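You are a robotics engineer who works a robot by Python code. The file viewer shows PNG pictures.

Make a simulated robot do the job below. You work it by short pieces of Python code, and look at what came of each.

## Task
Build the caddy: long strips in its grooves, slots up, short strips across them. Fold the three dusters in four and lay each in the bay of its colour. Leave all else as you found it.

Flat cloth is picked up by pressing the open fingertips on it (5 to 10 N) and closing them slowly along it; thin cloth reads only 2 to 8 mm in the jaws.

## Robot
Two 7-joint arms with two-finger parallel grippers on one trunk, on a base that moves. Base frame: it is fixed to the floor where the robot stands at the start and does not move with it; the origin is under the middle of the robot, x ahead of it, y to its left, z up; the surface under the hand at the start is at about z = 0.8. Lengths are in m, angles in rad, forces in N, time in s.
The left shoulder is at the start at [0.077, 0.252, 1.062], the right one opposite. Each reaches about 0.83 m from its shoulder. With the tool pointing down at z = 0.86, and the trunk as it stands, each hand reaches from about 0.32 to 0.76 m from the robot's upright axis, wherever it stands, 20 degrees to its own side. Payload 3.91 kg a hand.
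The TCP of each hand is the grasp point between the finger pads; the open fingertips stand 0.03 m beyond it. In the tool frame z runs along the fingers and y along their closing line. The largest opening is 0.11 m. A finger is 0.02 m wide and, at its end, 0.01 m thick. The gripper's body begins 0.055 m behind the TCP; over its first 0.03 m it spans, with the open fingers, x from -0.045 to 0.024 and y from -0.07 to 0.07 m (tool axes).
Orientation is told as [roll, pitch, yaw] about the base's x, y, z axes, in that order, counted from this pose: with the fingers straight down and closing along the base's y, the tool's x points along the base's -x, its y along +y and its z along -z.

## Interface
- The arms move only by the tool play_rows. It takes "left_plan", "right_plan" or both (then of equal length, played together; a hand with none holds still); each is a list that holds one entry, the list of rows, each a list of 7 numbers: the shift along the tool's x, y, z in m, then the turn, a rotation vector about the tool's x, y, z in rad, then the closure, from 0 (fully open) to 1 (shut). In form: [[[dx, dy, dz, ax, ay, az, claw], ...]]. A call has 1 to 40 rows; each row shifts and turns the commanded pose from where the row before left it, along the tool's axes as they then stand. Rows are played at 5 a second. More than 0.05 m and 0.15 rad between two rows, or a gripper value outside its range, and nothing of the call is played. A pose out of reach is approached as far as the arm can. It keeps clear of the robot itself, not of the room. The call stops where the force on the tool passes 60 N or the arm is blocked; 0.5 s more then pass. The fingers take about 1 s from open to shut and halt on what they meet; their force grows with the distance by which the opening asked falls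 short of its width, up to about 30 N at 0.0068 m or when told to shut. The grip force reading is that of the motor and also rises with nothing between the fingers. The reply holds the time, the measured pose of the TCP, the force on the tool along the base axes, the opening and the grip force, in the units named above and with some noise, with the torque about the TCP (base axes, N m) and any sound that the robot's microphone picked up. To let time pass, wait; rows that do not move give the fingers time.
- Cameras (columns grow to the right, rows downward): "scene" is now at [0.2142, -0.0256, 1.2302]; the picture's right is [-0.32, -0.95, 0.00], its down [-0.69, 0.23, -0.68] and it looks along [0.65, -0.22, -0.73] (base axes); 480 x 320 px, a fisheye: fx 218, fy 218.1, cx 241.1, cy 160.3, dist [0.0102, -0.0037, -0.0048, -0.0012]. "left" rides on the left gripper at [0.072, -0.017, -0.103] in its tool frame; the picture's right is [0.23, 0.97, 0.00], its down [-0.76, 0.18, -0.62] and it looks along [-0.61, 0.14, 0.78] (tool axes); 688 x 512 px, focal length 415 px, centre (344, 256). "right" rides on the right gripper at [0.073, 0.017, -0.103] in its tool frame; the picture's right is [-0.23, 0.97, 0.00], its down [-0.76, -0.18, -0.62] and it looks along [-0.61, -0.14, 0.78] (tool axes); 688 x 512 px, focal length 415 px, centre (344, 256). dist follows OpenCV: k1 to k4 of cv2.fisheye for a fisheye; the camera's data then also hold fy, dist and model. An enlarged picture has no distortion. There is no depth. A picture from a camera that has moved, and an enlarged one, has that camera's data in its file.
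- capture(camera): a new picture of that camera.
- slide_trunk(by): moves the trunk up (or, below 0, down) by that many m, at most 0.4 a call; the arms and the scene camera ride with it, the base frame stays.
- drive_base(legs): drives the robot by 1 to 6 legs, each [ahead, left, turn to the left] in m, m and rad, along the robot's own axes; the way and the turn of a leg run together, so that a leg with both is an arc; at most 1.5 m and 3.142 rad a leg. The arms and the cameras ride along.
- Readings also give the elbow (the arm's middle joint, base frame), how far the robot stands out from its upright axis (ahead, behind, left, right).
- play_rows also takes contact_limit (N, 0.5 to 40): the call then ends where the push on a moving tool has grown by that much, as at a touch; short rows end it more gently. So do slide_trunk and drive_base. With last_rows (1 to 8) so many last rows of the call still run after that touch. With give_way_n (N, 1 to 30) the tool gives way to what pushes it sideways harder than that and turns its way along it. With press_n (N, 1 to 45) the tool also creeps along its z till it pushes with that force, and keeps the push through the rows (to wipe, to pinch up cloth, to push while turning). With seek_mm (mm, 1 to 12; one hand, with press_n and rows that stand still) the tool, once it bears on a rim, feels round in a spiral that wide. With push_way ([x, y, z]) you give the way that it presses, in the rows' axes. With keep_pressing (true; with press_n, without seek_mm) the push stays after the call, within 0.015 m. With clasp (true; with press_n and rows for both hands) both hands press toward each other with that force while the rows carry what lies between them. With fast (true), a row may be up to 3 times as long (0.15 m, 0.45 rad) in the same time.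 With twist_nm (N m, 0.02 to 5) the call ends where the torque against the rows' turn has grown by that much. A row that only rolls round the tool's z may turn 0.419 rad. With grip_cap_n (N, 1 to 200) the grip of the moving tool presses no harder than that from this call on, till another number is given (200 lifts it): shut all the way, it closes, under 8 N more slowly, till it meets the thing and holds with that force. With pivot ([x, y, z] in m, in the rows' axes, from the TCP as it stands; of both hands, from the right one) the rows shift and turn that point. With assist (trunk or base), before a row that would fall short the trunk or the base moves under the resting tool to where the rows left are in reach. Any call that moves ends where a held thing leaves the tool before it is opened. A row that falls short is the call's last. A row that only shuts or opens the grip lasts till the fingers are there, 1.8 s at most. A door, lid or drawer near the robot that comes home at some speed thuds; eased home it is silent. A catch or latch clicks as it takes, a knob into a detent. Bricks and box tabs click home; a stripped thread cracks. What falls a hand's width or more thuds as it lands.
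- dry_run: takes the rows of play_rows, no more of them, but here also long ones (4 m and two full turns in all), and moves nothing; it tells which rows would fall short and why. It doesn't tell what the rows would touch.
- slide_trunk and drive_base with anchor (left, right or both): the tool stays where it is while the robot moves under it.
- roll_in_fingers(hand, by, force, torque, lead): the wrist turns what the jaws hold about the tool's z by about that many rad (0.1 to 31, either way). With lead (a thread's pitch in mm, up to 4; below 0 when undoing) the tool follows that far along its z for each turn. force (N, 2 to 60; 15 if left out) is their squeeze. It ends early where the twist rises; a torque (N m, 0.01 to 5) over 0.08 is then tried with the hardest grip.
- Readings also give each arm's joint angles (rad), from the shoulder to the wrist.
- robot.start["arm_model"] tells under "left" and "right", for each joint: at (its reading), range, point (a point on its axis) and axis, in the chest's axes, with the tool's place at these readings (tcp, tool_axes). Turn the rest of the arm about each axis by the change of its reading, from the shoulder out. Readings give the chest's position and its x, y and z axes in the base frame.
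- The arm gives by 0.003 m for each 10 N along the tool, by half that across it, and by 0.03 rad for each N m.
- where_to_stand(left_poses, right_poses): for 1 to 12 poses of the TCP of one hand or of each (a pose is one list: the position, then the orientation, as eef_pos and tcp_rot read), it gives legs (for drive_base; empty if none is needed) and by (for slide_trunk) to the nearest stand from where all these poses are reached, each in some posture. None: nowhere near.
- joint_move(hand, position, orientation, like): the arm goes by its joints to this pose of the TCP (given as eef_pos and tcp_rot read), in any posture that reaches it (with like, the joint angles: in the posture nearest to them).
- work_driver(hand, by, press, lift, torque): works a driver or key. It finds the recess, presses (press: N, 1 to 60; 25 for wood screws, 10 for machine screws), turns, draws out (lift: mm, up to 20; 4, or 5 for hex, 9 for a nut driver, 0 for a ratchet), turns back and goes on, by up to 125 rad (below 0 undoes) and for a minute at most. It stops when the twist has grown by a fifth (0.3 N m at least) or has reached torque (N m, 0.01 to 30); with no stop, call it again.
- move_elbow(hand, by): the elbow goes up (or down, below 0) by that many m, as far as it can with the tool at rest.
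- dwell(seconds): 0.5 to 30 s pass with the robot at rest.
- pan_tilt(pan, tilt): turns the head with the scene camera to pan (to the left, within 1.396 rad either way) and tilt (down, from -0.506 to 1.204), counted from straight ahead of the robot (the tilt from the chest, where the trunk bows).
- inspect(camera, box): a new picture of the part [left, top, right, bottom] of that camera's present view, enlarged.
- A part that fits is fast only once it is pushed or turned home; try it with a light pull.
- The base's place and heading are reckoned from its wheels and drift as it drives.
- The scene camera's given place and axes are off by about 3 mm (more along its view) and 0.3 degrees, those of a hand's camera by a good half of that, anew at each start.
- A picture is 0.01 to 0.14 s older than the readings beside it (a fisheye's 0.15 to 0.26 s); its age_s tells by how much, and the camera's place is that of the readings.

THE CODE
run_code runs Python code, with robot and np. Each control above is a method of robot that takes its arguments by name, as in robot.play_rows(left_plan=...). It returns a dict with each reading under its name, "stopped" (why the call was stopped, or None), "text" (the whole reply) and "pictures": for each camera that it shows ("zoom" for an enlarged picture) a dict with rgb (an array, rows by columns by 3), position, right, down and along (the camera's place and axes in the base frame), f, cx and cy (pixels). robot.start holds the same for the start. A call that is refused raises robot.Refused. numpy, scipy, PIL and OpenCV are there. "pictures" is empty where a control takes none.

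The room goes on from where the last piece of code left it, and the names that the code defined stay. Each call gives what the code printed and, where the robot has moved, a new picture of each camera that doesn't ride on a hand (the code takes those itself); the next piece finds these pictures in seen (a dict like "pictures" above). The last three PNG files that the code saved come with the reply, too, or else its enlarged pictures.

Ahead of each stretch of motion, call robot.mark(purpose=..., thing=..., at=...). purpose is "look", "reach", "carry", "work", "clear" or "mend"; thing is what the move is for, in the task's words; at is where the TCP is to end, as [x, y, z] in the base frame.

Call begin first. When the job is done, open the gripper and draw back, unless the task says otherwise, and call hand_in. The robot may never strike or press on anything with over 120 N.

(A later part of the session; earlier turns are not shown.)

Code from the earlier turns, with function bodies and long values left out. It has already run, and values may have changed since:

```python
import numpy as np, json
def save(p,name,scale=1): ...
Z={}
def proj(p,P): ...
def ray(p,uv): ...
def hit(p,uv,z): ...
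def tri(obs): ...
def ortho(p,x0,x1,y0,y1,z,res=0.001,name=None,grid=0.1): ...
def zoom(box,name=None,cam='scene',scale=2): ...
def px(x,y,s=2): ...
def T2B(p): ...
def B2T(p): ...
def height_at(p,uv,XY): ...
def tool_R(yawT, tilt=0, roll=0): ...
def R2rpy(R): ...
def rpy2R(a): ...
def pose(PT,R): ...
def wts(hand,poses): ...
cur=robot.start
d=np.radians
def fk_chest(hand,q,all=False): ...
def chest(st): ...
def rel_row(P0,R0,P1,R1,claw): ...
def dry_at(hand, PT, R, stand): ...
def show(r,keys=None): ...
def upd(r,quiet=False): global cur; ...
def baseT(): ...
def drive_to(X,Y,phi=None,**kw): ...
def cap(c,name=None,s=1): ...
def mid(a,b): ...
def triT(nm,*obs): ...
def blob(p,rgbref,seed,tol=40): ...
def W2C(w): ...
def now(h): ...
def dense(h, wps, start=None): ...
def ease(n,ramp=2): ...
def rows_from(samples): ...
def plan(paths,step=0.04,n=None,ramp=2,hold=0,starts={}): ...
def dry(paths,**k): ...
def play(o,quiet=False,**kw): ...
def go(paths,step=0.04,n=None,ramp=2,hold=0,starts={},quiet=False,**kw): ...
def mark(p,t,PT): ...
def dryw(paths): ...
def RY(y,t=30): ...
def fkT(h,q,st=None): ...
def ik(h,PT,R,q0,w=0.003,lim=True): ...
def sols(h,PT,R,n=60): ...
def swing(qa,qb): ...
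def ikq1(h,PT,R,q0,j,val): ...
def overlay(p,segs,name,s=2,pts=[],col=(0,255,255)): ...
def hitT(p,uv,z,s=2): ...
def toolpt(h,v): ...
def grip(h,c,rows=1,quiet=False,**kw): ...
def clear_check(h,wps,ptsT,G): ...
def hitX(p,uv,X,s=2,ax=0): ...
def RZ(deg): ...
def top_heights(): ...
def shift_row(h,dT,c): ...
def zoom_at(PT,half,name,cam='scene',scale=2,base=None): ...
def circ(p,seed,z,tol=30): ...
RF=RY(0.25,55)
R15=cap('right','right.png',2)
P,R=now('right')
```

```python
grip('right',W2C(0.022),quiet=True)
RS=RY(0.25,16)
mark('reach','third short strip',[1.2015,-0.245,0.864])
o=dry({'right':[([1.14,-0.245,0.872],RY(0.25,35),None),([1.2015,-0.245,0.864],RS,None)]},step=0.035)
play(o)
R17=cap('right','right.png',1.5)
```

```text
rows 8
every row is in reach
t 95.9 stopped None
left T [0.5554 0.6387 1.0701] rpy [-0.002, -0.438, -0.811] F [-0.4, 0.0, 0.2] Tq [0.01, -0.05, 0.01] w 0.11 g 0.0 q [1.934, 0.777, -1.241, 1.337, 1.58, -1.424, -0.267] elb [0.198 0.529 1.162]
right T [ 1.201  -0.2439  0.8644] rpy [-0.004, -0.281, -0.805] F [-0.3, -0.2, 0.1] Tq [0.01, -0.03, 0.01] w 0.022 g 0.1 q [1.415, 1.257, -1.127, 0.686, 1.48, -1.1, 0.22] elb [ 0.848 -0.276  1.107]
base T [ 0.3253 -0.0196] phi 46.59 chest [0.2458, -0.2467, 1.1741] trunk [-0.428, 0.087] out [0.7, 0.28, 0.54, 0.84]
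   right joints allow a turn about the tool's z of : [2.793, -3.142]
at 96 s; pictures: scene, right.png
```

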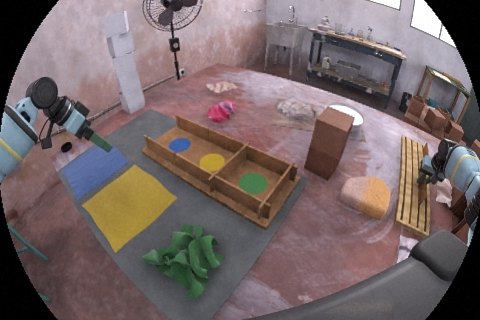

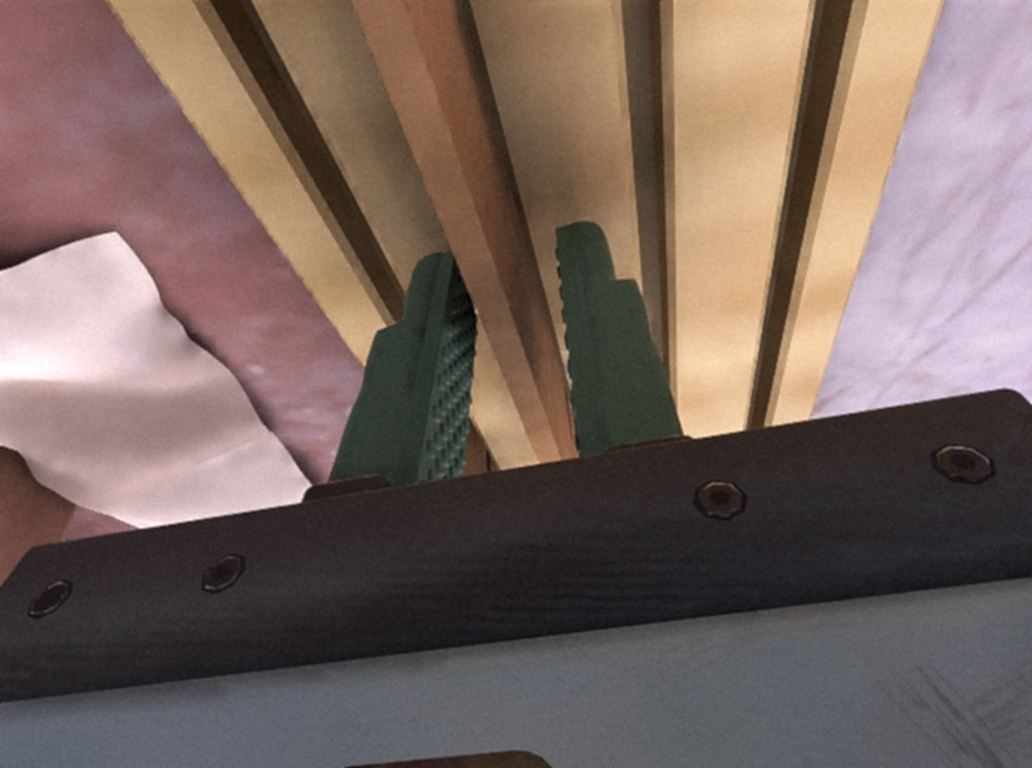

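```python
grip('right',1.0,quiet=True)
GP,GR=now('right'); print(GP)
stripT=[[x,GP[1],z] for x in np.linspace(1.095,1.307,12) for z in (0.808,0.869)]
RP=RY(0.2,15.8)
w=[(GP+[-0.002,0,0.03],RS,None),([1.16,-0.225,0.965],RS,None),([0.93,-0.06,0.995],RS,None),([0.858,0.18,0.985],RP,None),([0.852,0.356,0.96],RP,None)]
clear_check('right',w,stripT,(GP,GR))
o=dry({'right':w},step=0.042,ramp=3)
mark('carry','third short strip',[0.847,0.586,0.96])
play(o,True)
upd(drive_to(0.320,0.2105))
Z['sN']=zoom_at([0.767,0.586,0.90],20,'z1.png')
Z['sF']=zoom_at([0.939,0.586,0.90],20,'z2.png')
R18=cap('right','z3.png',2)
```

```text
[ 1.201  -0.2441  0.8643]
{'small': np.float64(0.062), 'stack1': np.float64(0.186), 'stack3': np.float64(0.175), 'sponge': np.float64(0.054), 'bowl': np.float64(0.297), 'farstrip': np.float64(0.018), 'nearstrip': np.float64(0.019)}
rows 23
every row is in reach
t 103.8 stopped None
left T [0.5454 0.8701 1.0695] rpy [-0.001, -0.437, -0.806] F [-0.6, 0.0, 0.0] Tq [0.01, -0.09, 0.02] w 0.11 g 0.2 q [1.93, 0.777, -1.243, 1.337, 1.58, -1.422, -0.267] elb [0.188 0.758 1.162]
right T [0.845  0.5889 0.9608] rpy [0.004, -0.276, -0.812] F [-0.1, 0.0, -0.3] Tq [0.0, -0.01, 0.01] w 0.0054 g 30.2 q [1.824, 0.262, -1.353, 1.161, 1.08, -1.693, 1.66] elb [0.801 0.281 1.12 ]
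base T [0.3101 0.2132] phi 47.05 chest [0.4079, -0.0828, 1.1747] trunk [-0.428, 0.087] out [0.7, 0.28, 0.54, 0.38]
at 104 s; pictures: scene, z1.png, z2.png, z3.png
```

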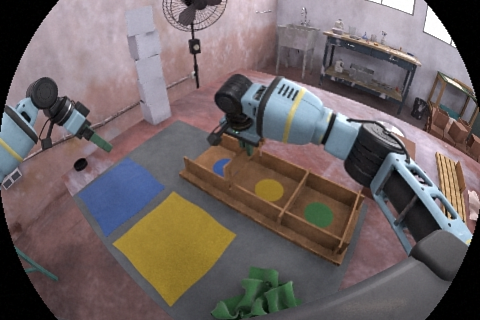

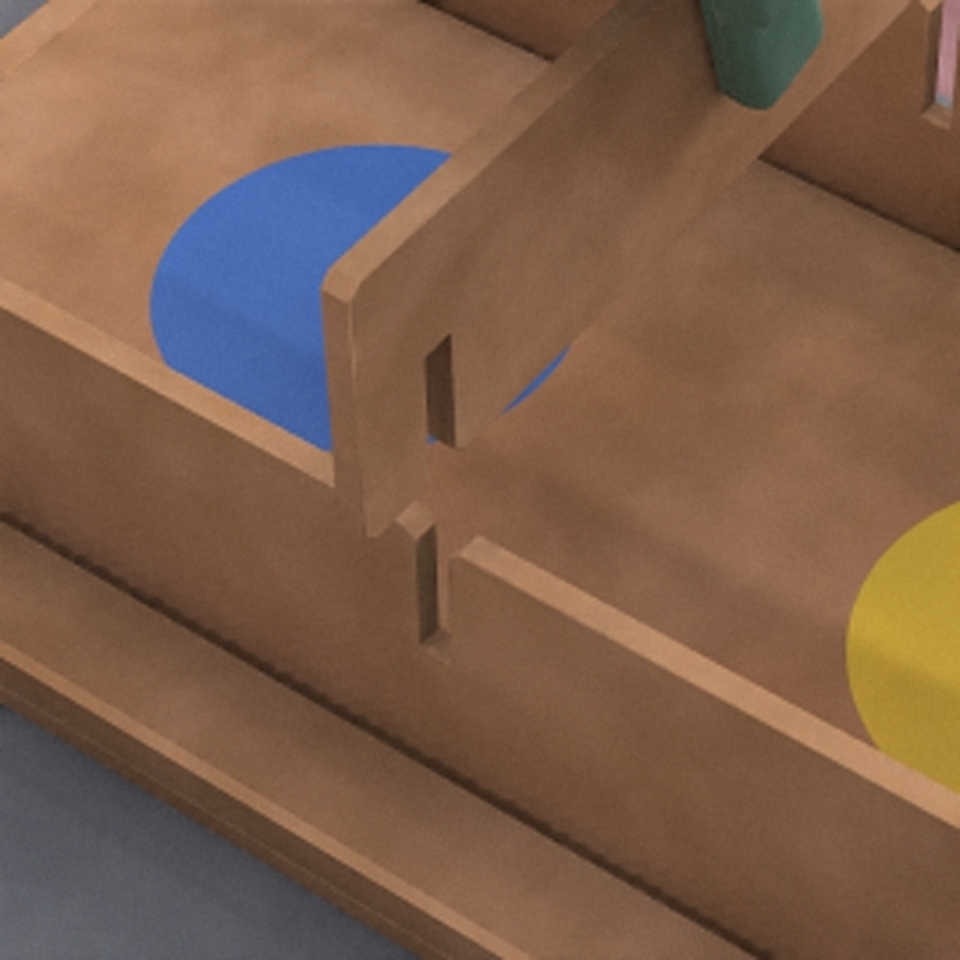

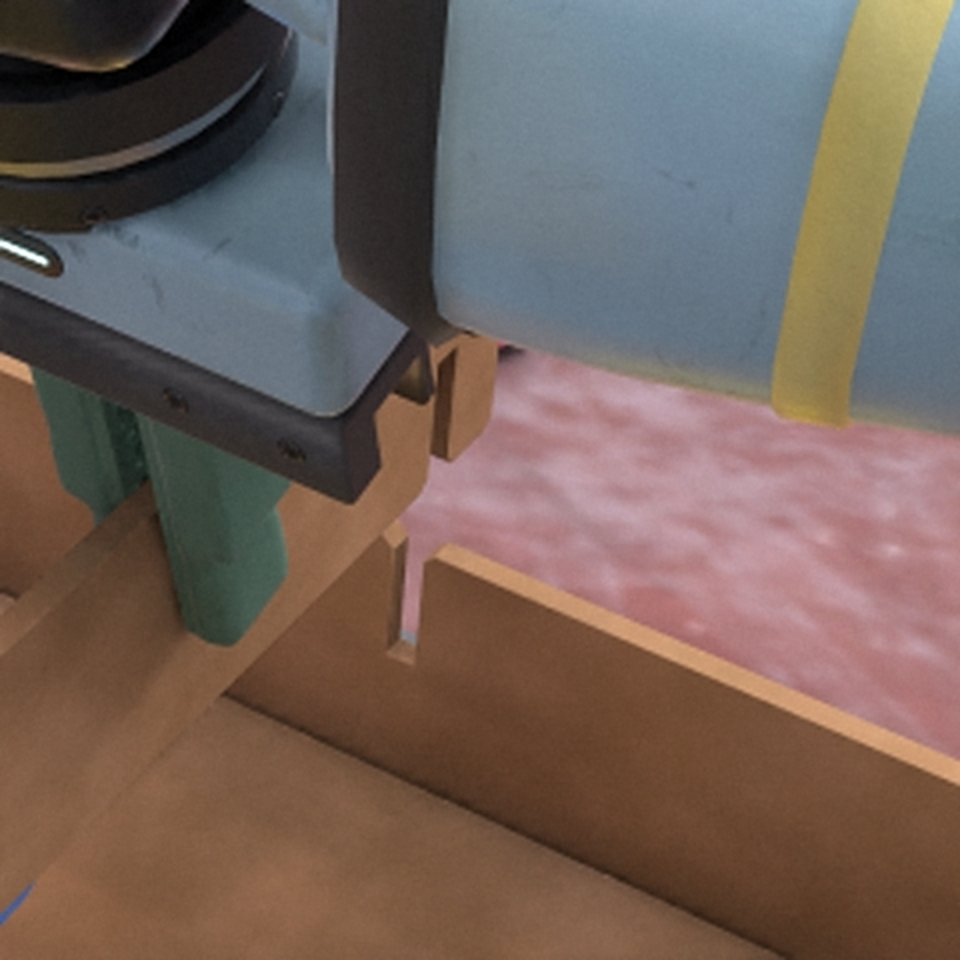

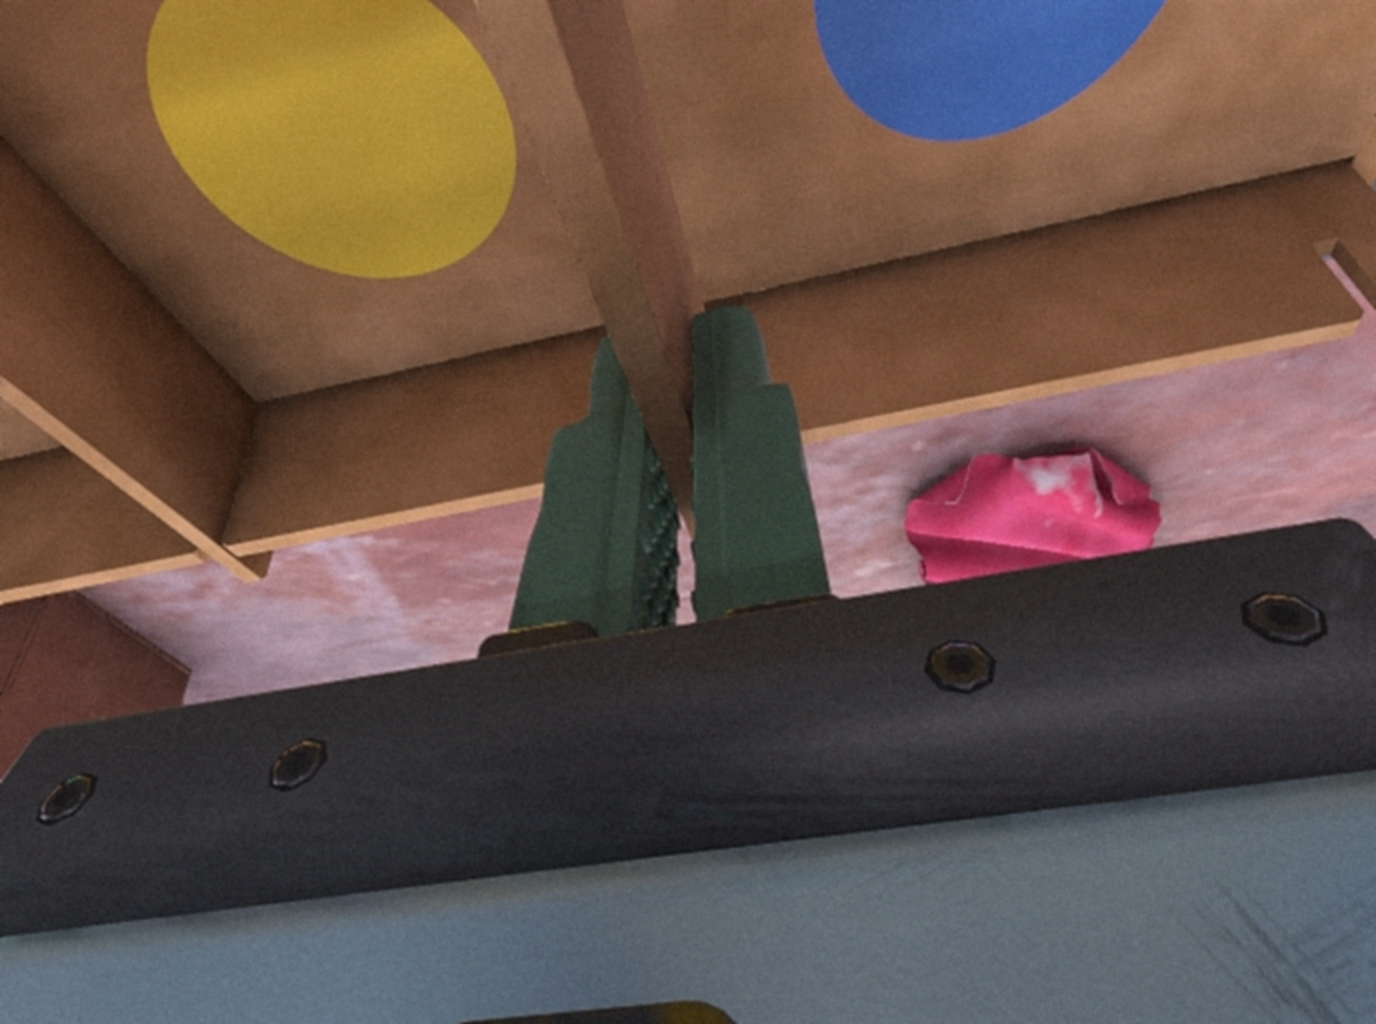

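```python
P,R=now('right'); print(P,B2T(R[:,1]),B2T(R[:,2]))
for z in [0.823,0.825]:
    g,rg=circ(R18,(165,70),z); y,ry=circ(R18,(490,25),z); print(z,g,rg,y,ry,(g+y)/2,y-g)
    a=hitT(R18,(258,402),z); b=hitT(R18,(1353,157),z); print('  groove edge',a,b,np.degrees(np.arctan2(*(b-a)[1::-1])))
print('near long slot',hitX(Z['sN'],(419,646),0.7616),hitX(Z['sN'],(450,663),0.7616),'top',hitT(Z['sN'],(463,556),0.887),hitT(Z['sN'],(480,538),0.887))
print('far long slot',hitX(Z['sF'],(388,653),0.9315),hitX(Z['sF'],(412,663),0.9315),hitT(Z['sF'],(436,558),0.887),hitT(Z['sF'],(448,545),0.887))
for Y in [0.586,0.589,0.592]:
    print(Y,'short slot top corners',hitX(Z['sN'],(426,358),Y,ax=1),hitX(Z['sN'],(451,333),Y,ax=1),'far wall bottom',hitX(Z['sN'],(457,447),Y,ax=1),'top near',hitX(Z['sN'],(361,280),Y,ax=1),'| far slot far wall bottom',hitX(Z['sF'],(448,461),Y,ax=1))
```

```text
[0.845  0.5889 0.9608] [-0.0033  1.      0.0038] [ 0.2725  0.0046 -0.9621]
0.823 [0.8461 0.5034] 0.045051516361370295 [0.8451 0.6758] 0.04456575170231689 [0.8456 0.5896] [-0.001   0.1723]
  groove edge [0.9276 0.4216 0.823 ] [0.9254 0.7837 0.823 ] 90.34204082082107
0.825 [0.8451 0.5044] 0.044637058989153544 [0.8442 0.6751] 0.044155763186185575 [0.8447 0.5898] [-0.001   0.1708]
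  groove edge [0.9259 0.4233 0.825 ] [0.9238 0.782  0.825 ] 90.34204082082104
near long slot [0.7616 0.5985 0.8528] [0.7616 0.5916 0.853 ] top [0.7598 0.5861 0.887 ] [0.7647 0.5862 0.887 ]
far long slot [0.9315 0.599  0.8541] [0.9315 0.5932 0.8544] [0.9287 0.5884 0.887 ] [0.9335 0.5885 0.887 ]
0.586 short slot top corners [0.7526 0.586  0.9413] [0.7591 0.586  0.9415] far wall bottom [0.7594 0.586  0.9147] top near [0.7384 0.586  0.9701] | far slot far wall bottom [0.9255 0.586  0.9149]
0.589 short slot top corners [0.7562 0.589  0.9365] [0.7628 0.589  0.9367] far wall bottom [0.7631 0.589  0.9095] top near [0.7418 0.589  0.9656] | far slot far wall bottom [0.9312 0.589  0.9097]
0.592 short slot top corners [0.7598 0.592  0.9316] [0.7665 0.592  0.9319] far wall bottom [0.7667 0.592  0.9044] top near [0.7453 0.592  0.9611] | far slot far wall bottom [0.9368 0.592  0.9046]
at 104 s; pictures: none, as the robot has not moved
```

```python
P,R=now('right'); D=np.array([0.0015,0.0,0])
mark('carry','third short strip',P+D+[0,0,-0.08])
r=go({'right':[(P+D+[0,0,-0.01],R,None),(P+D+[0,0,-0.0935],R,None)]},step=0.005,ramp=0,contact_limit=28)
Z['sN']=zoom_at([0.78,0.59,0.86],22,'z1.png')
```

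```text
t 107.8 stopped None
left T [0.5439 0.8686 1.0711] rpy [0.0, -0.438, -0.808] F [-0.5, 0.1, 0.4] Tq [0.01, -0.05, 0.0] w 0.11 g 0.1 q [1.93, 0.777, -1.243, 1.337, 1.58, -1.421, -0.267] elb [0.187 0.758 1.163]
right T [0.8458 0.5891 0.8793] rpy [0.005, -0.286, -0.811] F [-3.5, -3.1, 21.2] Tq [-0.18, -0.05, 0.05] w 0.0055 g 30.1 q [1.695, 0.234, -1.382, 1.087, 0.981, -1.56, 1.653] elb [0.789 0.281 1.078]
base T [0.3101 0.2134] phi 47.05 chest [0.4058, -0.0827, 1.1751] trunk [-0.428, 0.087] out [0.7, 0.28, 0.54, 0.37]
   right joints allow a turn about the tool's z of : [2.094, -4.712]
at 108 s; pictures: scene, z1.png
```

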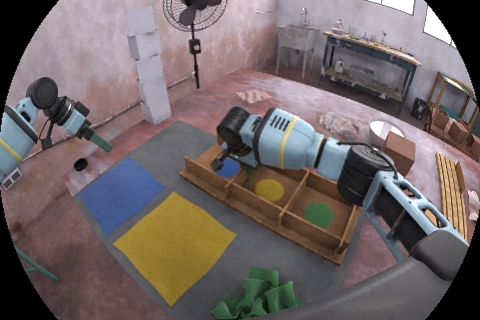

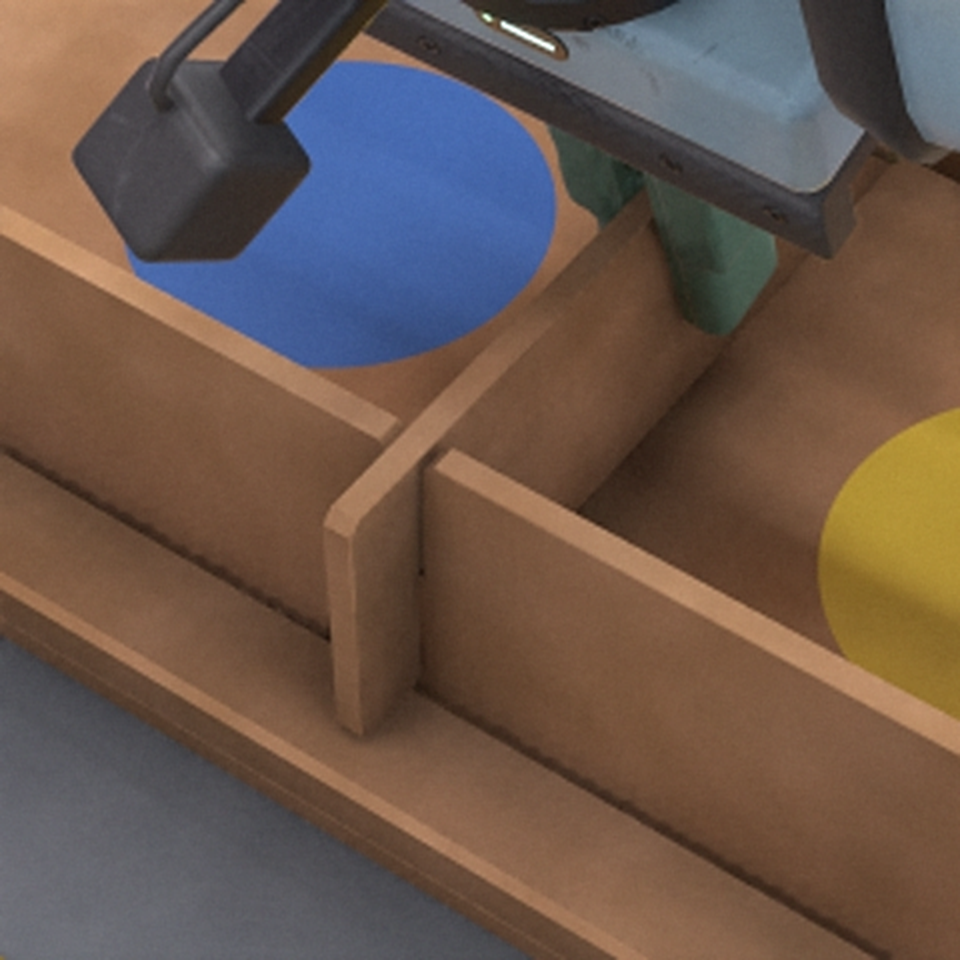

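```python
mark('clear','third short strip',now('right')[0]+[0,0,0.075])
P,R=now('right')
play({'right':[shift_row('right',[0,0,0.0115],1.0),[0,0,0,0,0,0,W2C(0.022)],shift_row('right',[0,0,0.03],W2C(0.022)),shift_row('right',[0,-0.005,0.04],W2C(0.022))]},True)
def chestT(): return B2T(cur['chest position'])[:2]
def heading():
    C=np.array(cur['chest axes']); return np.arctan2(-C[1][0],C[1][1])
def drive_chest(X,Y,**kw):
    dv=T2B([*(np.array([X,Y])-chestT()),0]); h=heading()
    return robot.drive_base(legs=[[float(dv[0]*np.cos(h)+dv[1]*np.sin(h)),float(-dv[0]*np.sin(h)+dv[1]*np.cos(h)),0.0]],**kw)
print(chestT(),heading(),B2T([0.2455,-0.2466,0]))
mark('reach','fourth short strip',[1.238,-0.279,0.905])
upd(drive_chest(0.347,0.018)); print(chestT())
P,R=now('right')
w=[([0.86,0.22,0.98],RY(0,18),None),([0.90,0.02,0.985],RY(0,26),None),([1.04,-0.18,0.975],RY(0,41),None),([1.18,-0.27,0.935],RY(0.25,53),None),([1.238,-0.279,0.905],RF,None)]
hand_pts=[toolpt('right',v) for v in [(0,0,0.03),(0.024,0.08,-0.055),(0.024,-0.08,-0.055),(-0.045,0.08,-0.055),(-0.045,-0.08,-0.055),(0.095,0.017,-0.09),(0.06,0.0,-0.2)]]
clear_check('right',w,hand_pts,(P,R))
o=dry({'right':w},step=0.04,ramp=3)
```

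```text
[0.3399 0.2398] 0.006599904170504587 [0.3478 0.0092 0.    ]
t 111.1 stopped None
left T [0.5495 0.6472 1.0713] rpy [0.002, -0.438, -0.803] F [-0.7, -0.2, 0.7] Tq [0.04, -0.05, 0.03] w 0.11 g 0.1 q [1.929, 0.777, -1.243, 1.337, 1.58, -1.421, -0.267] elb [0.193 0.536 1.163]
right T [0.8528 0.3628 0.95  ] rpy [0.009, -0.274, -0.808] F [-0.5, -0.4, 0.3] Tq [0.04, -0.05, 0.02] w 0.0225 g 0.1 q [1.789, 0.278, -1.333, 1.18, 1.051, -1.686, 1.656] elb [0.81  0.055 1.111]
base T [ 0.3247 -0.0126] phi 47.11 chest [0.2497, -0.2414, 1.1754] trunk [-0.428, 0.086] out [0.7, 0.28, 0.54, 0.39]
[0.3469 0.0159]
{'small': np.float64(0.123), 'stack1': np.float64(0.095), 'stack3': np.float64(0.061), 'sponge': np.float64(0.077), 'bowl': np.float64(0.306), 'farstrip': np.float64(0.081), 'nearstrip': np.float64(0.096)}
rows 22
every row is in reach
at 111 s; pictures: scene
```

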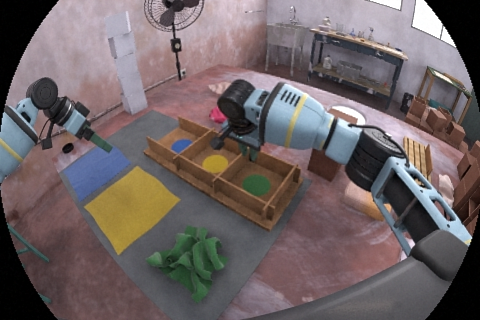

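```python
play(o)
R19=cap('right','right.png',2)
```

```text
t 116.5 stopped None
left T [0.5494 0.6492 1.0699] rpy [-0.002, -0.438, -0.803] F [-0.5, -0.1, 0.4] Tq [0.03, -0.04, 0.03] w 0.11 g 0.2 q [1.929, 0.777, -1.243, 1.335, 1.58, -1.421, -0.267] elb [0.193 0.536 1.163]
right T [ 1.2389 -0.2772  0.906 ] rpy [0.0, -0.96, -0.806] F [-2.4, -0.2, 0.3] Tq [0.02, -0.16, 0.2] w 0.0225 g 0.0 q [1.484, 1.543, -1.593, 1.101, 0.798, -0.307, 1.182] elb [ 0.811 -0.34   1.148]
base T [ 0.3246 -0.0127] phi 47.11 chest [0.2513, -0.2399, 1.1754] trunk [-0.428, 0.086] out [0.7, 0.28, 0.54, 0.89]
   right joints allow a turn about the tool's z of : [1.745, -4.189]
at 117 s; pictures: scene, right.png
```

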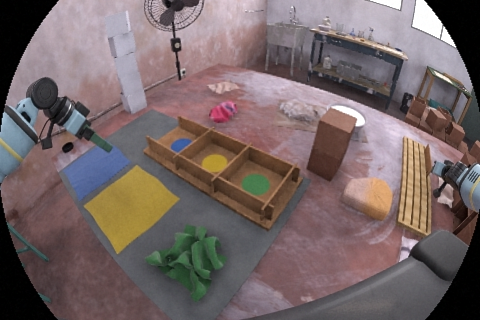

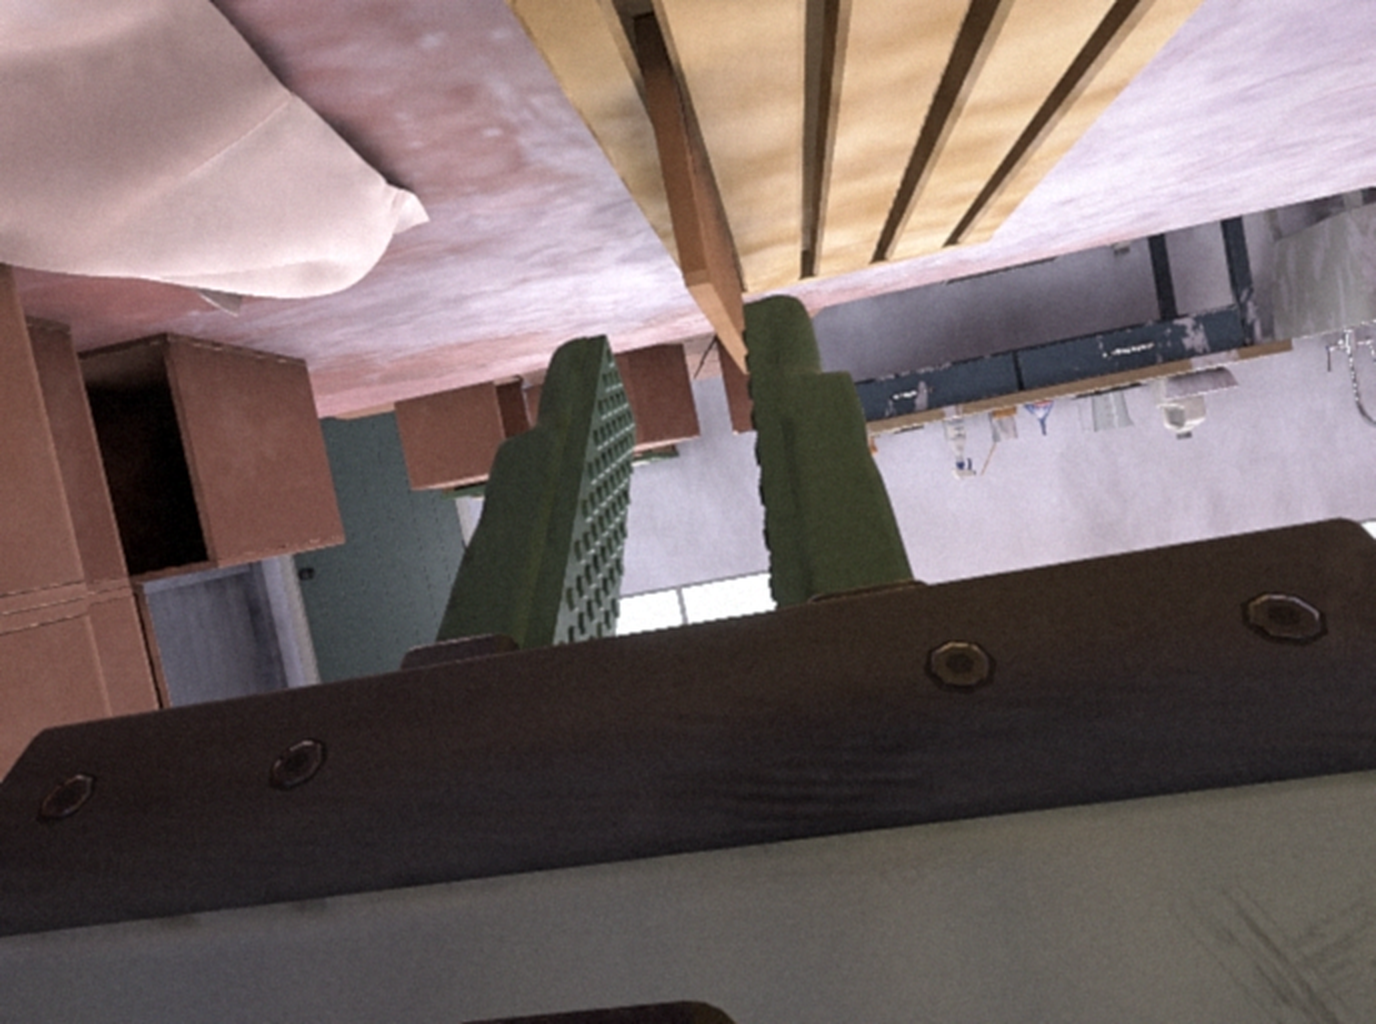

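```python
a=hitT(R19,mid((688,288),(709,283)),0.867); b=hitT(R19,mid((634,17),(653,12)),0.809); print(a,b)
e1=hitT(R19,(1203,0),0.822); e2=hitT(R19,(990,241),0.822); yw=np.degrees(np.arctan2(*(e2-e1)[1::-1])); print(e1,e2,yw)
Ys=(a[1]+b[1])/2-0.0003; Xs=min((a[0]+b[0])/2+0.001,1.291); print(Xs,Ys)
RF=RY(yw-0.1,55)
r=dryw({'right':[([1.27,Ys,0.878],RF,None),([Xs,Ys,0.868],RF,None)]})
```

```text
[ 1.2917 -0.2732  0.867 ] [ 1.292  -0.2742  0.809 ]
[ 1.3219 -0.1502  0.822 ] [ 1.544  -0.1466  0.822 ] 0.9347412341873222
1.291 -0.27400173640908015
every row is in reach
at 117 s; pictures: scene
```

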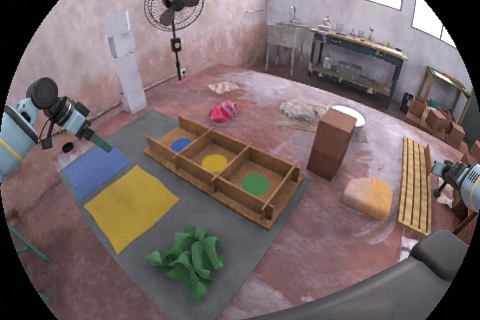

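```python
e1=hitT(R19,(510,0),0.822); e2=hitT(R19,(683,272),0.822); yw2=np.degrees(np.arctan2(*(e2-e1)[1::-1])); print(yw2)
ywm=(yw+yw2)/2 if abs(yw2-yw)<0.8 else 0.8
RF=RY(ywm,55)
mark('reach','fourth short strip',[Xs,Ys,0.868])
go({'right':[([1.27,Ys,0.879],RF,None),([Xs,Ys,0.868],RF,None)]},step=0.025,quiet=True)
grip('right',1.0)
if 0.003<cur['right_gripper_width']<0.007:
    P,R=now('right'); dY=-0.2*np.tan(d(ywm))
    mark('carry','fourth short strip',P+[-0.2,dY,0.002])
    go({'right':[(P+[-0.02,dY/10,0.002],R,None),(P+[-0.2,dY,0.002],R,None)]},step=0.022)
R20=cap('right','right.png',1.5)
```

```text
0.2955538233494012
t 118.5 stopped None
left T [0.5494 0.6492 1.07  ] rpy [-0.002, -0.438, -0.803] F [-0.7, 0.0, 0.4] Tq [0.03, -0.08, 0.03] w 0.11 g 0.0 q [1.929, 0.777, -1.243, 1.335, 1.58, -1.421, -0.267] elb [0.193 0.536 1.163]
right T [ 1.2902 -0.2743  0.8673] rpy [-0.002, -0.962, -0.807] F [-2.2, 0.4, 0.1] Tq [-0.04, -0.15, 0.11] w 0.005 g 30.4 q [1.391, 1.215, -1.506, 0.503, 1.822, -0.204, 0.112] elb [ 0.848 -0.256  1.088]
base T [ 0.3246 -0.0127] phi 47.11 chest [0.2513, -0.2399, 1.1754] trunk [-0.428, 0.086] out [0.7, 0.28, 0.54, 0.92]
   left_mean force : [-0.69, 0.03, 0.36]
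   right_mean force : [-2.25, 0.13, 0.2]
   right joints allow a turn about the tool's z of : [3.491, -3.142]
t 121.2 stopped None
left T [0.5496 0.6492 1.0699] rpy [-0.002, -0.436, -0.803] F [-0.4, 0.0, 0.7] Tq [0.04, -0.04, 0.02] w 0.11 g 0.0 q [1.934, 0.777, -1.241, 1.337, 1.58, -1.424, -0.267] elb [0.192 0.536 1.162]
right T [ 1.0904 -0.2756  0.8699] rpy [0.003, -0.96, -0.81] F [-1.1, 1.2, 0.2] Tq [0.12, -0.17, 0.18] w 0.0049 g 29.9 q [1.424, 1.838, -1.782, 1.763, -0.017, -0.572, 2.075] elb [ 0.75  -0.401  1.192]
base T [ 0.3246 -0.0127] phi 47.11 chest [0.2517, -0.2398, 1.174] trunk [-0.428, 0.086] out [0.7, 0.28, 0.54, 0.77]
   right joints allow a turn about the tool's z of : [2.269, -6.283]
at 121 s; pictures: scene, right.png
```

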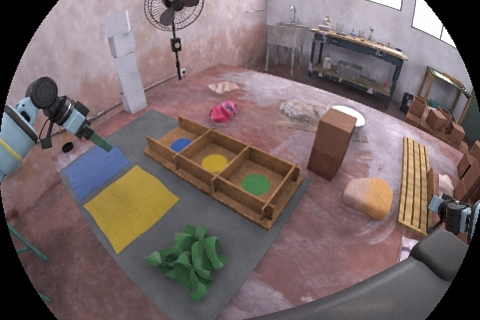

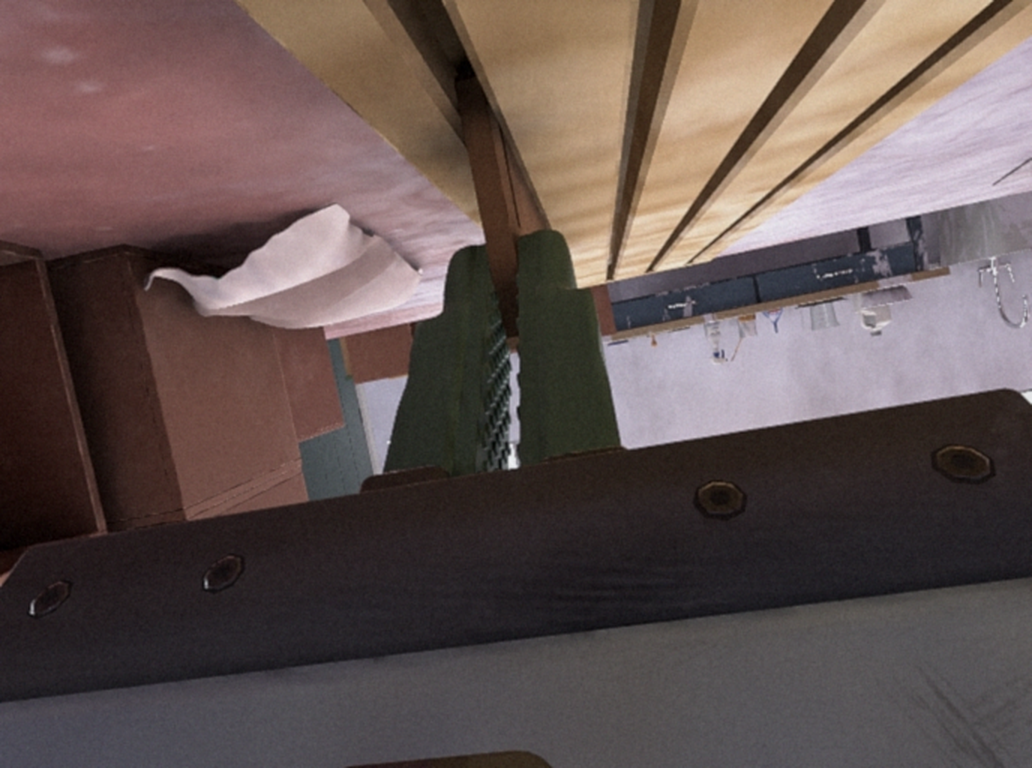

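```python
grip('right',W2C(0.022),quiet=True)
RS=RY(ywm,16)
mark('reach','fourth short strip',[1.201,-0.275,0.864])
o=dry({'right':[([1.14,-0.2755,0.872],RY(ywm,35),None),([1.201,-0.2752,0.864],RS,None)]},step=0.035)
play(o,True)
grip('right',1.0)
GP,GR=now('right')
stripT=[[x,GP[1],z] for x in np.linspace(1.095,1.307,12) for z in (0.808,0.869)]
RP=RY(0.5,15.8)
w=[(GP+[-0.002,0,0.03],RS,None),([1.16,-0.245,0.965],RS,None),([0.93,-0.06,0.995],RS,None),([0.858,0.18,0.985],RP,None),([0.852,0.37,0.96],RP,None)]
clear_check('right',w,stripT,(GP,GR))
o=dry({'right':w},step=0.042,ramp=3)
```

```text
rows 8
every row is in reach
t 125.0 stopped None
left T [0.5495 0.6492 1.0699] rpy [-0.001, -0.438, -0.803] F [-0.5, 0.1, 0.3] Tq [0.0, -0.06, 0.01] w 0.11 g 0.0 q [1.934, 0.777, -1.241, 1.337, 1.58, -1.424, -0.267] elb [0.192 0.536 1.162]
right T [ 1.2012 -0.2751  0.8651] rpy [-0.005, -0.285, -0.799] F [-0.2, -0.3, 0.2] Tq [0.05, -0.01, 0.01] w 0.0055 g 30.6 q [1.356, 1.281, -1.058, 0.593, 1.524, -1.094, 0.091] elb [ 0.845 -0.273  1.107]
base T [ 0.3247 -0.0126] phi 47.11 chest [0.2516, -0.2398, 1.1741] trunk [-0.428, 0.086] out [0.7, 0.28, 0.54, 0.87]
   left_mean force : [-0.51, 0.01, 0.27]
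   right_mean force : [-0.39, -0.19, 0.38]
   right joints allow a turn about the tool's z of : [2.793, -2.967]
{'small': np.float64(0.062), 'stack1': np.float64(0.156), 'stack3': np.float64(0.145), 'sponge': np.float64(0.053), 'bowl': np.float64(0.309), 'farstrip': np.float64(0.017), 'nearstrip': np.float64(0.019)}
rows 23
every row is in reach
at 125 s; pictures: scene
```

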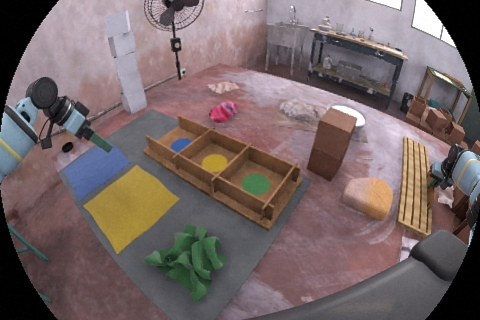

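```python
mark('carry','fourth short strip',[0.844,0.762,0.96])
play(o,True)
c=chestT(); P,R=now('right')
upd(drive_chest(c[0]+0.843-P[0],c[1]+0.762-P[1]))
Z['sN']=zoom_at([0.762,0.762,0.90],20,'z1.png')
Z['sF']=zoom_at([0.934,0.762,0.90],20,'z2.png')
R21=cap('right','z3.png',2)
```

```text
t 133.4 stopped None
left T [0.5329 1.0502 1.0695] rpy [-0.001, -0.436, -0.794] F [-0.3, 0.2, 0.0] Tq [-0.01, -0.04, 0.0] w 0.11 g 0.2 q [1.929, 0.775, -1.243, 1.335, 1.58, -1.421, -0.267] elb [0.177 0.934 1.163]
right T [0.8389 0.774  0.9612] rpy [0.004, -0.274, -0.794] F [-0.5, -0.1, -0.3] Tq [0.01, -0.06, 0.02] w 0.0054 g 30.1 q [1.827, 0.26, -1.358, 1.147, 1.087, -1.684, 1.646] elb [0.796 0.464 1.122]
base T [0.3103 0.3883] phi 47.8 chest [0.534, 0.0426, 1.1753] trunk [-0.428, 0.086] out [0.7, 0.28, 0.54, 0.38]
at 133 s; pictures: scene, z1.png, z2.png, z3.png
```

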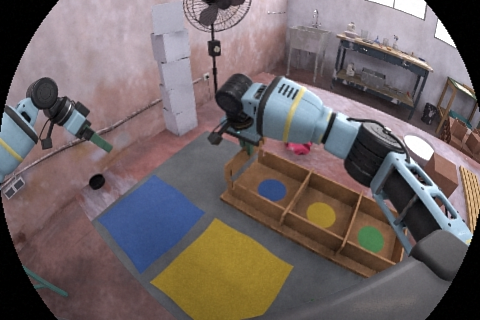

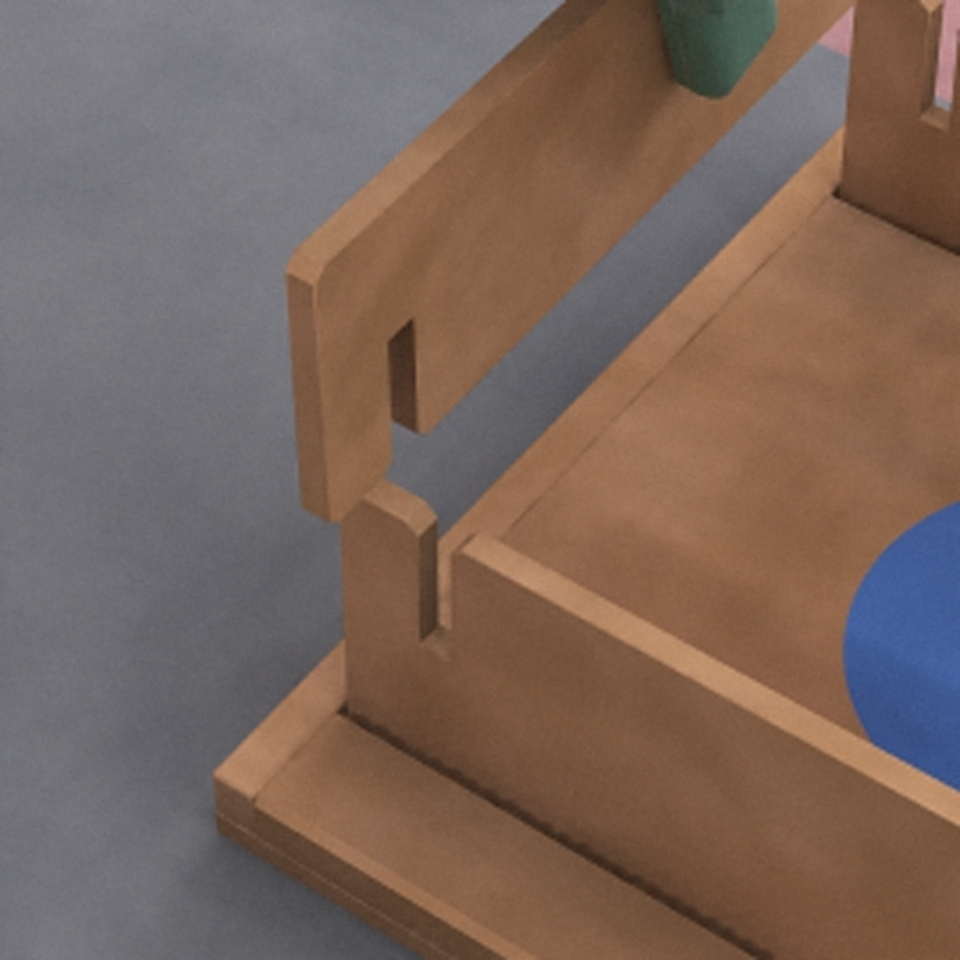

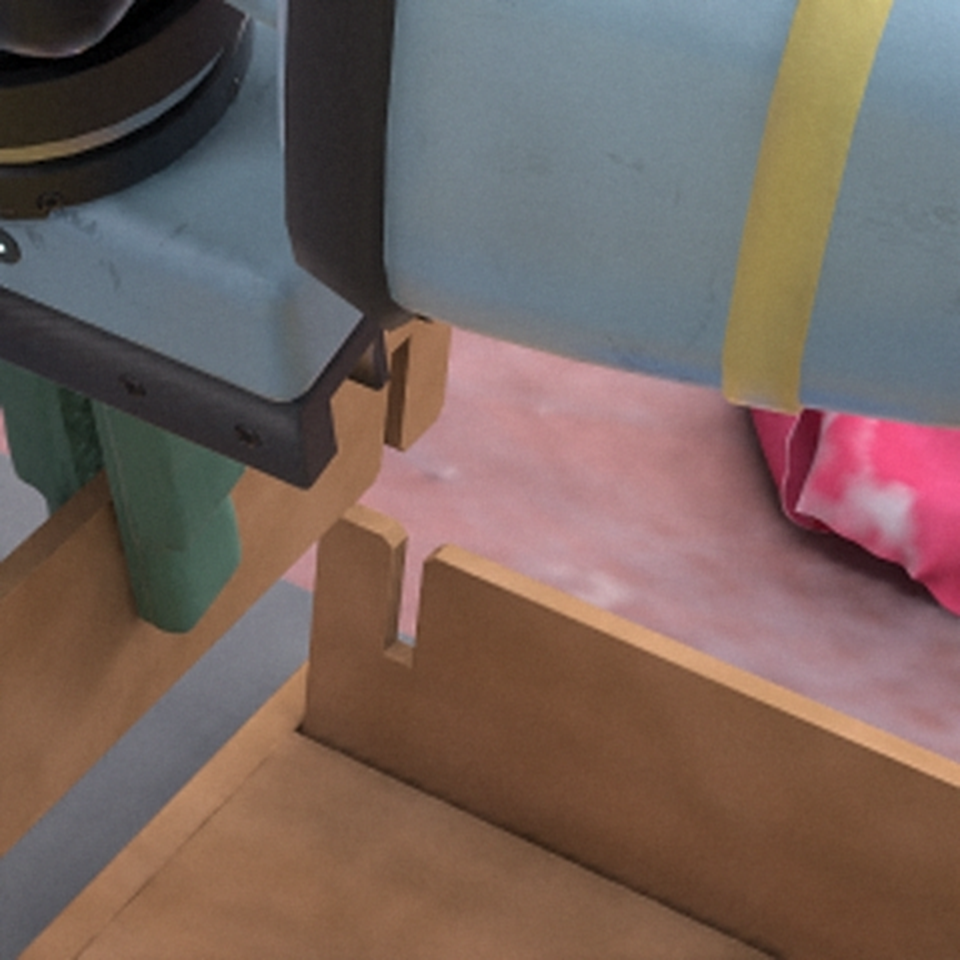

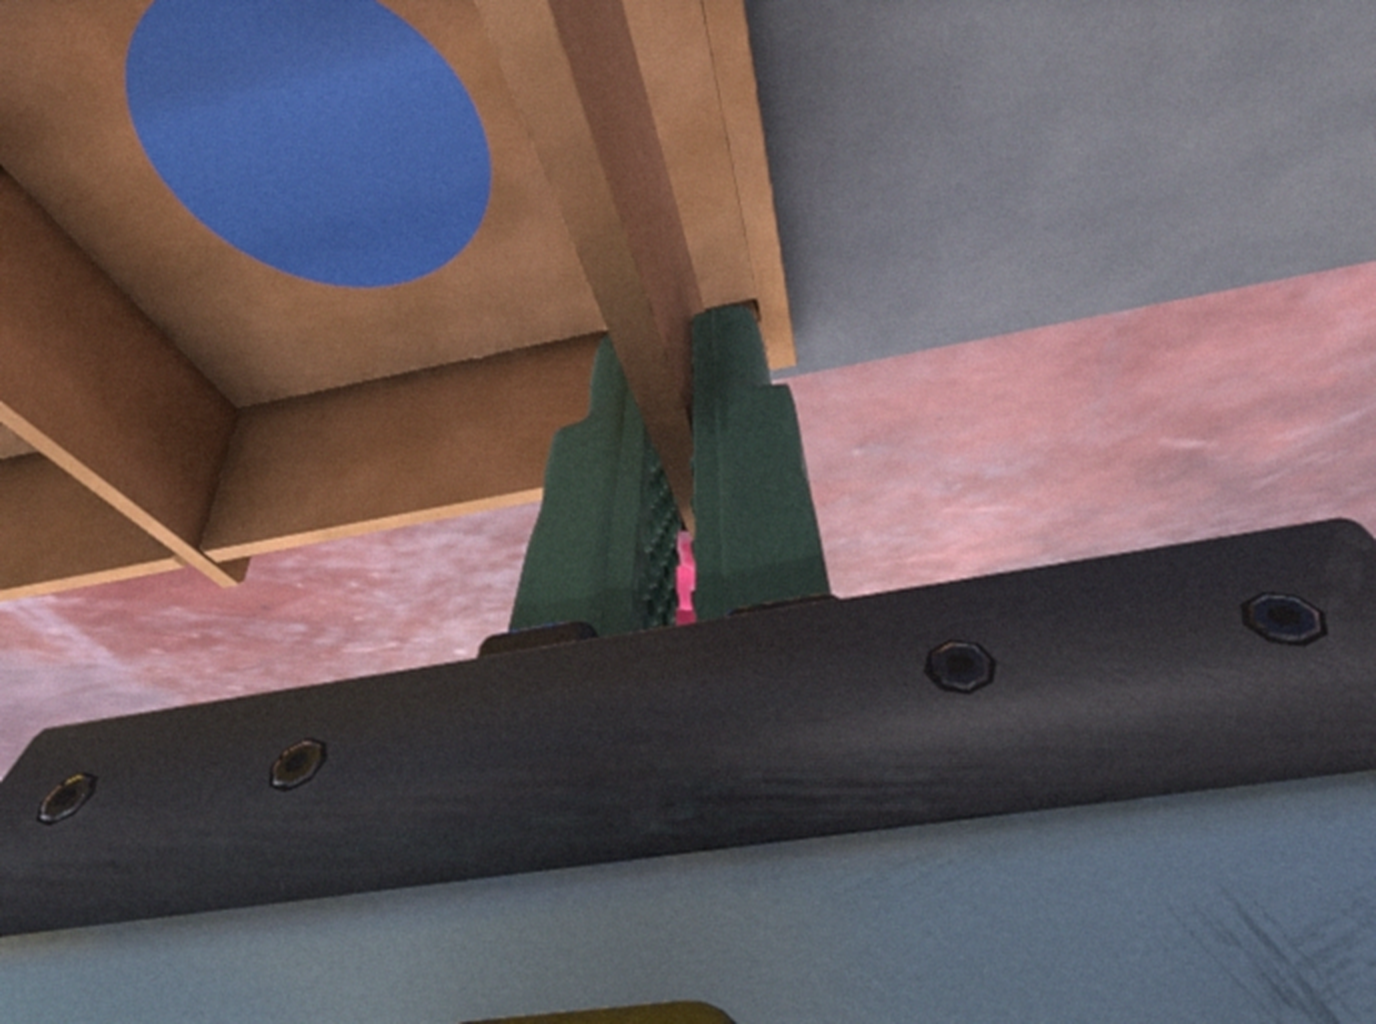

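```python
P,R=now('right'); print(P,B2T(R[:,1]),B2T(R[:,2]))
for z in [0.823,0.825]:
    g,rg=circ(R21,(155,70),z); print(z,g,rg,'slotY',g[1]+0.086)
    a=hitT(R21,(238,406),z); b=hitT(R21,(757,299),z); e=hitT(R21,(702,0),z); print('  groove edge',a,b,np.degrees(np.arctan2(*(b-a)[1::-1])),'end line',np.degrees(np.arctan2(*(b-e)[1::-1])),'slotY from end',b[1]-0.022)
print('near long','top',hitT(Z['sN'],(463,554),0.887),hitT(Z['sN'],(480,536),0.887))
print('far long',hitT(Z['sF'],(435,559),0.887),hitT(Z['sF'],(448,545),0.887))
for Y in [0.772,0.775,0.778]:
    print(Y,'short slot top corners',hitX(Z['sN'],(388,343),Y,ax=1),hitX(Z['sN'],(413,318),Y,ax=1),'far wall bottom',hitX(Z['sN'],(418,432),Y,ax=1),'top near',hitX(Z['sN'],(324,264),Y,ax=1),'| far slot far wall bottom',hitX(Z['sF'],(401,450),Y+0.003,ax=1))
```

```text
[0.8389 0.774  0.9612] [-0.0213  0.9998  0.0039] [ 0.2704  0.0095 -0.9627]
0.823 [0.8438 0.6803] 0.04465559237674692 slotY 0.7662865228623804
  groove edge [0.9248 0.5996 0.823 ] [0.9241 0.7896 0.823 ] 90.2215090987835 end line 0.4638143876532587 slotY from end 0.7676261208729133
0.825 [0.8428 0.6813] 0.04424590804301227 slotY 0.7672921833323492
  groove edge [0.9231 0.6014 0.825 ] [0.9224 0.7896 0.825 ] 90.22150909878354 end line 0.46381438765317173 slotY from end 0.7676286657648032
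near long top [0.7568 0.7627 0.887 ] [0.7617 0.7629 0.887 ]
far long [0.9259 0.7655 0.887 ] [0.9311 0.7656 0.887 ]
0.772 short slot top corners [0.7508 0.772  0.9376] [0.7573 0.772  0.938 ] far wall bottom [0.7574 0.772  0.911 ] top near [0.7366 0.772  0.9665] | far slot far wall bottom [0.9254 0.775  0.9104]
0.775 short slot top corners [0.7543 0.775  0.9328] [0.7609 0.775  0.9332] far wall bottom [0.761  0.775  0.9059] top near [0.74   0.775  0.9621] | far slot far wall bottom [0.9309 0.778  0.9054]
0.778 short slot top corners [0.7578 0.778  0.9281] [0.7645 0.778  0.9285] far wall bottom [0.7646 0.778  0.9008] top near [0.7434 0.778  0.9577] | far slot far wall bottom [0.9364 0.781  0.9004]
at 133 s; pictures: none, as the robot has not moved
```

```python
P,R=now('right'); D=np.array([0.004,-0.0078,0]); R1=RZ(-0.87)@R
mark('carry','fourth short strip',P+D+[0,0,-0.081])
r=go({'right':[(P+D+[0,0,-0.011],R1,None),(P+D+[0,0,-0.0935],R1,None)]},step=0.005,ramp=0,contact_limit=28)
Z['sN']=zoom_at([0.78,0.76,0.86],22,'z1.png')
```

```text
t 138.0 stopped None
left T [0.5325 1.0498 1.0706] rpy [0.0, -0.438, -0.794] F [-0.4, -0.2, 0.3] Tq [0.05, -0.04, 0.02] w 0.11 g 0.0 q [1.93, 0.777, -1.243, 1.335, 1.58, -1.421, -0.267] elb [0.177 0.934 1.163]
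right T [0.8434 0.7659 0.8711] rpy [0.003, -0.267, -0.81] F [-0.9, -1.5, 6.0] Tq [0.22, 0.24, 0.09] w 0.0055 g 30.4 q [1.682, 0.257, -1.382, 1.094, 0.997, -1.552, 1.651] elb [0.788 0.458 1.075]
base T [0.3104 0.3885] phi 47.8 chest [0.5334, 0.0422, 1.1753] trunk [-0.428, 0.086] out [0.7, 0.28, 0.54, 0.38]
   right joints allow a turn about the tool's z of : [1.396, -4.712]
at 138 s; pictures: scene, z1.png
```

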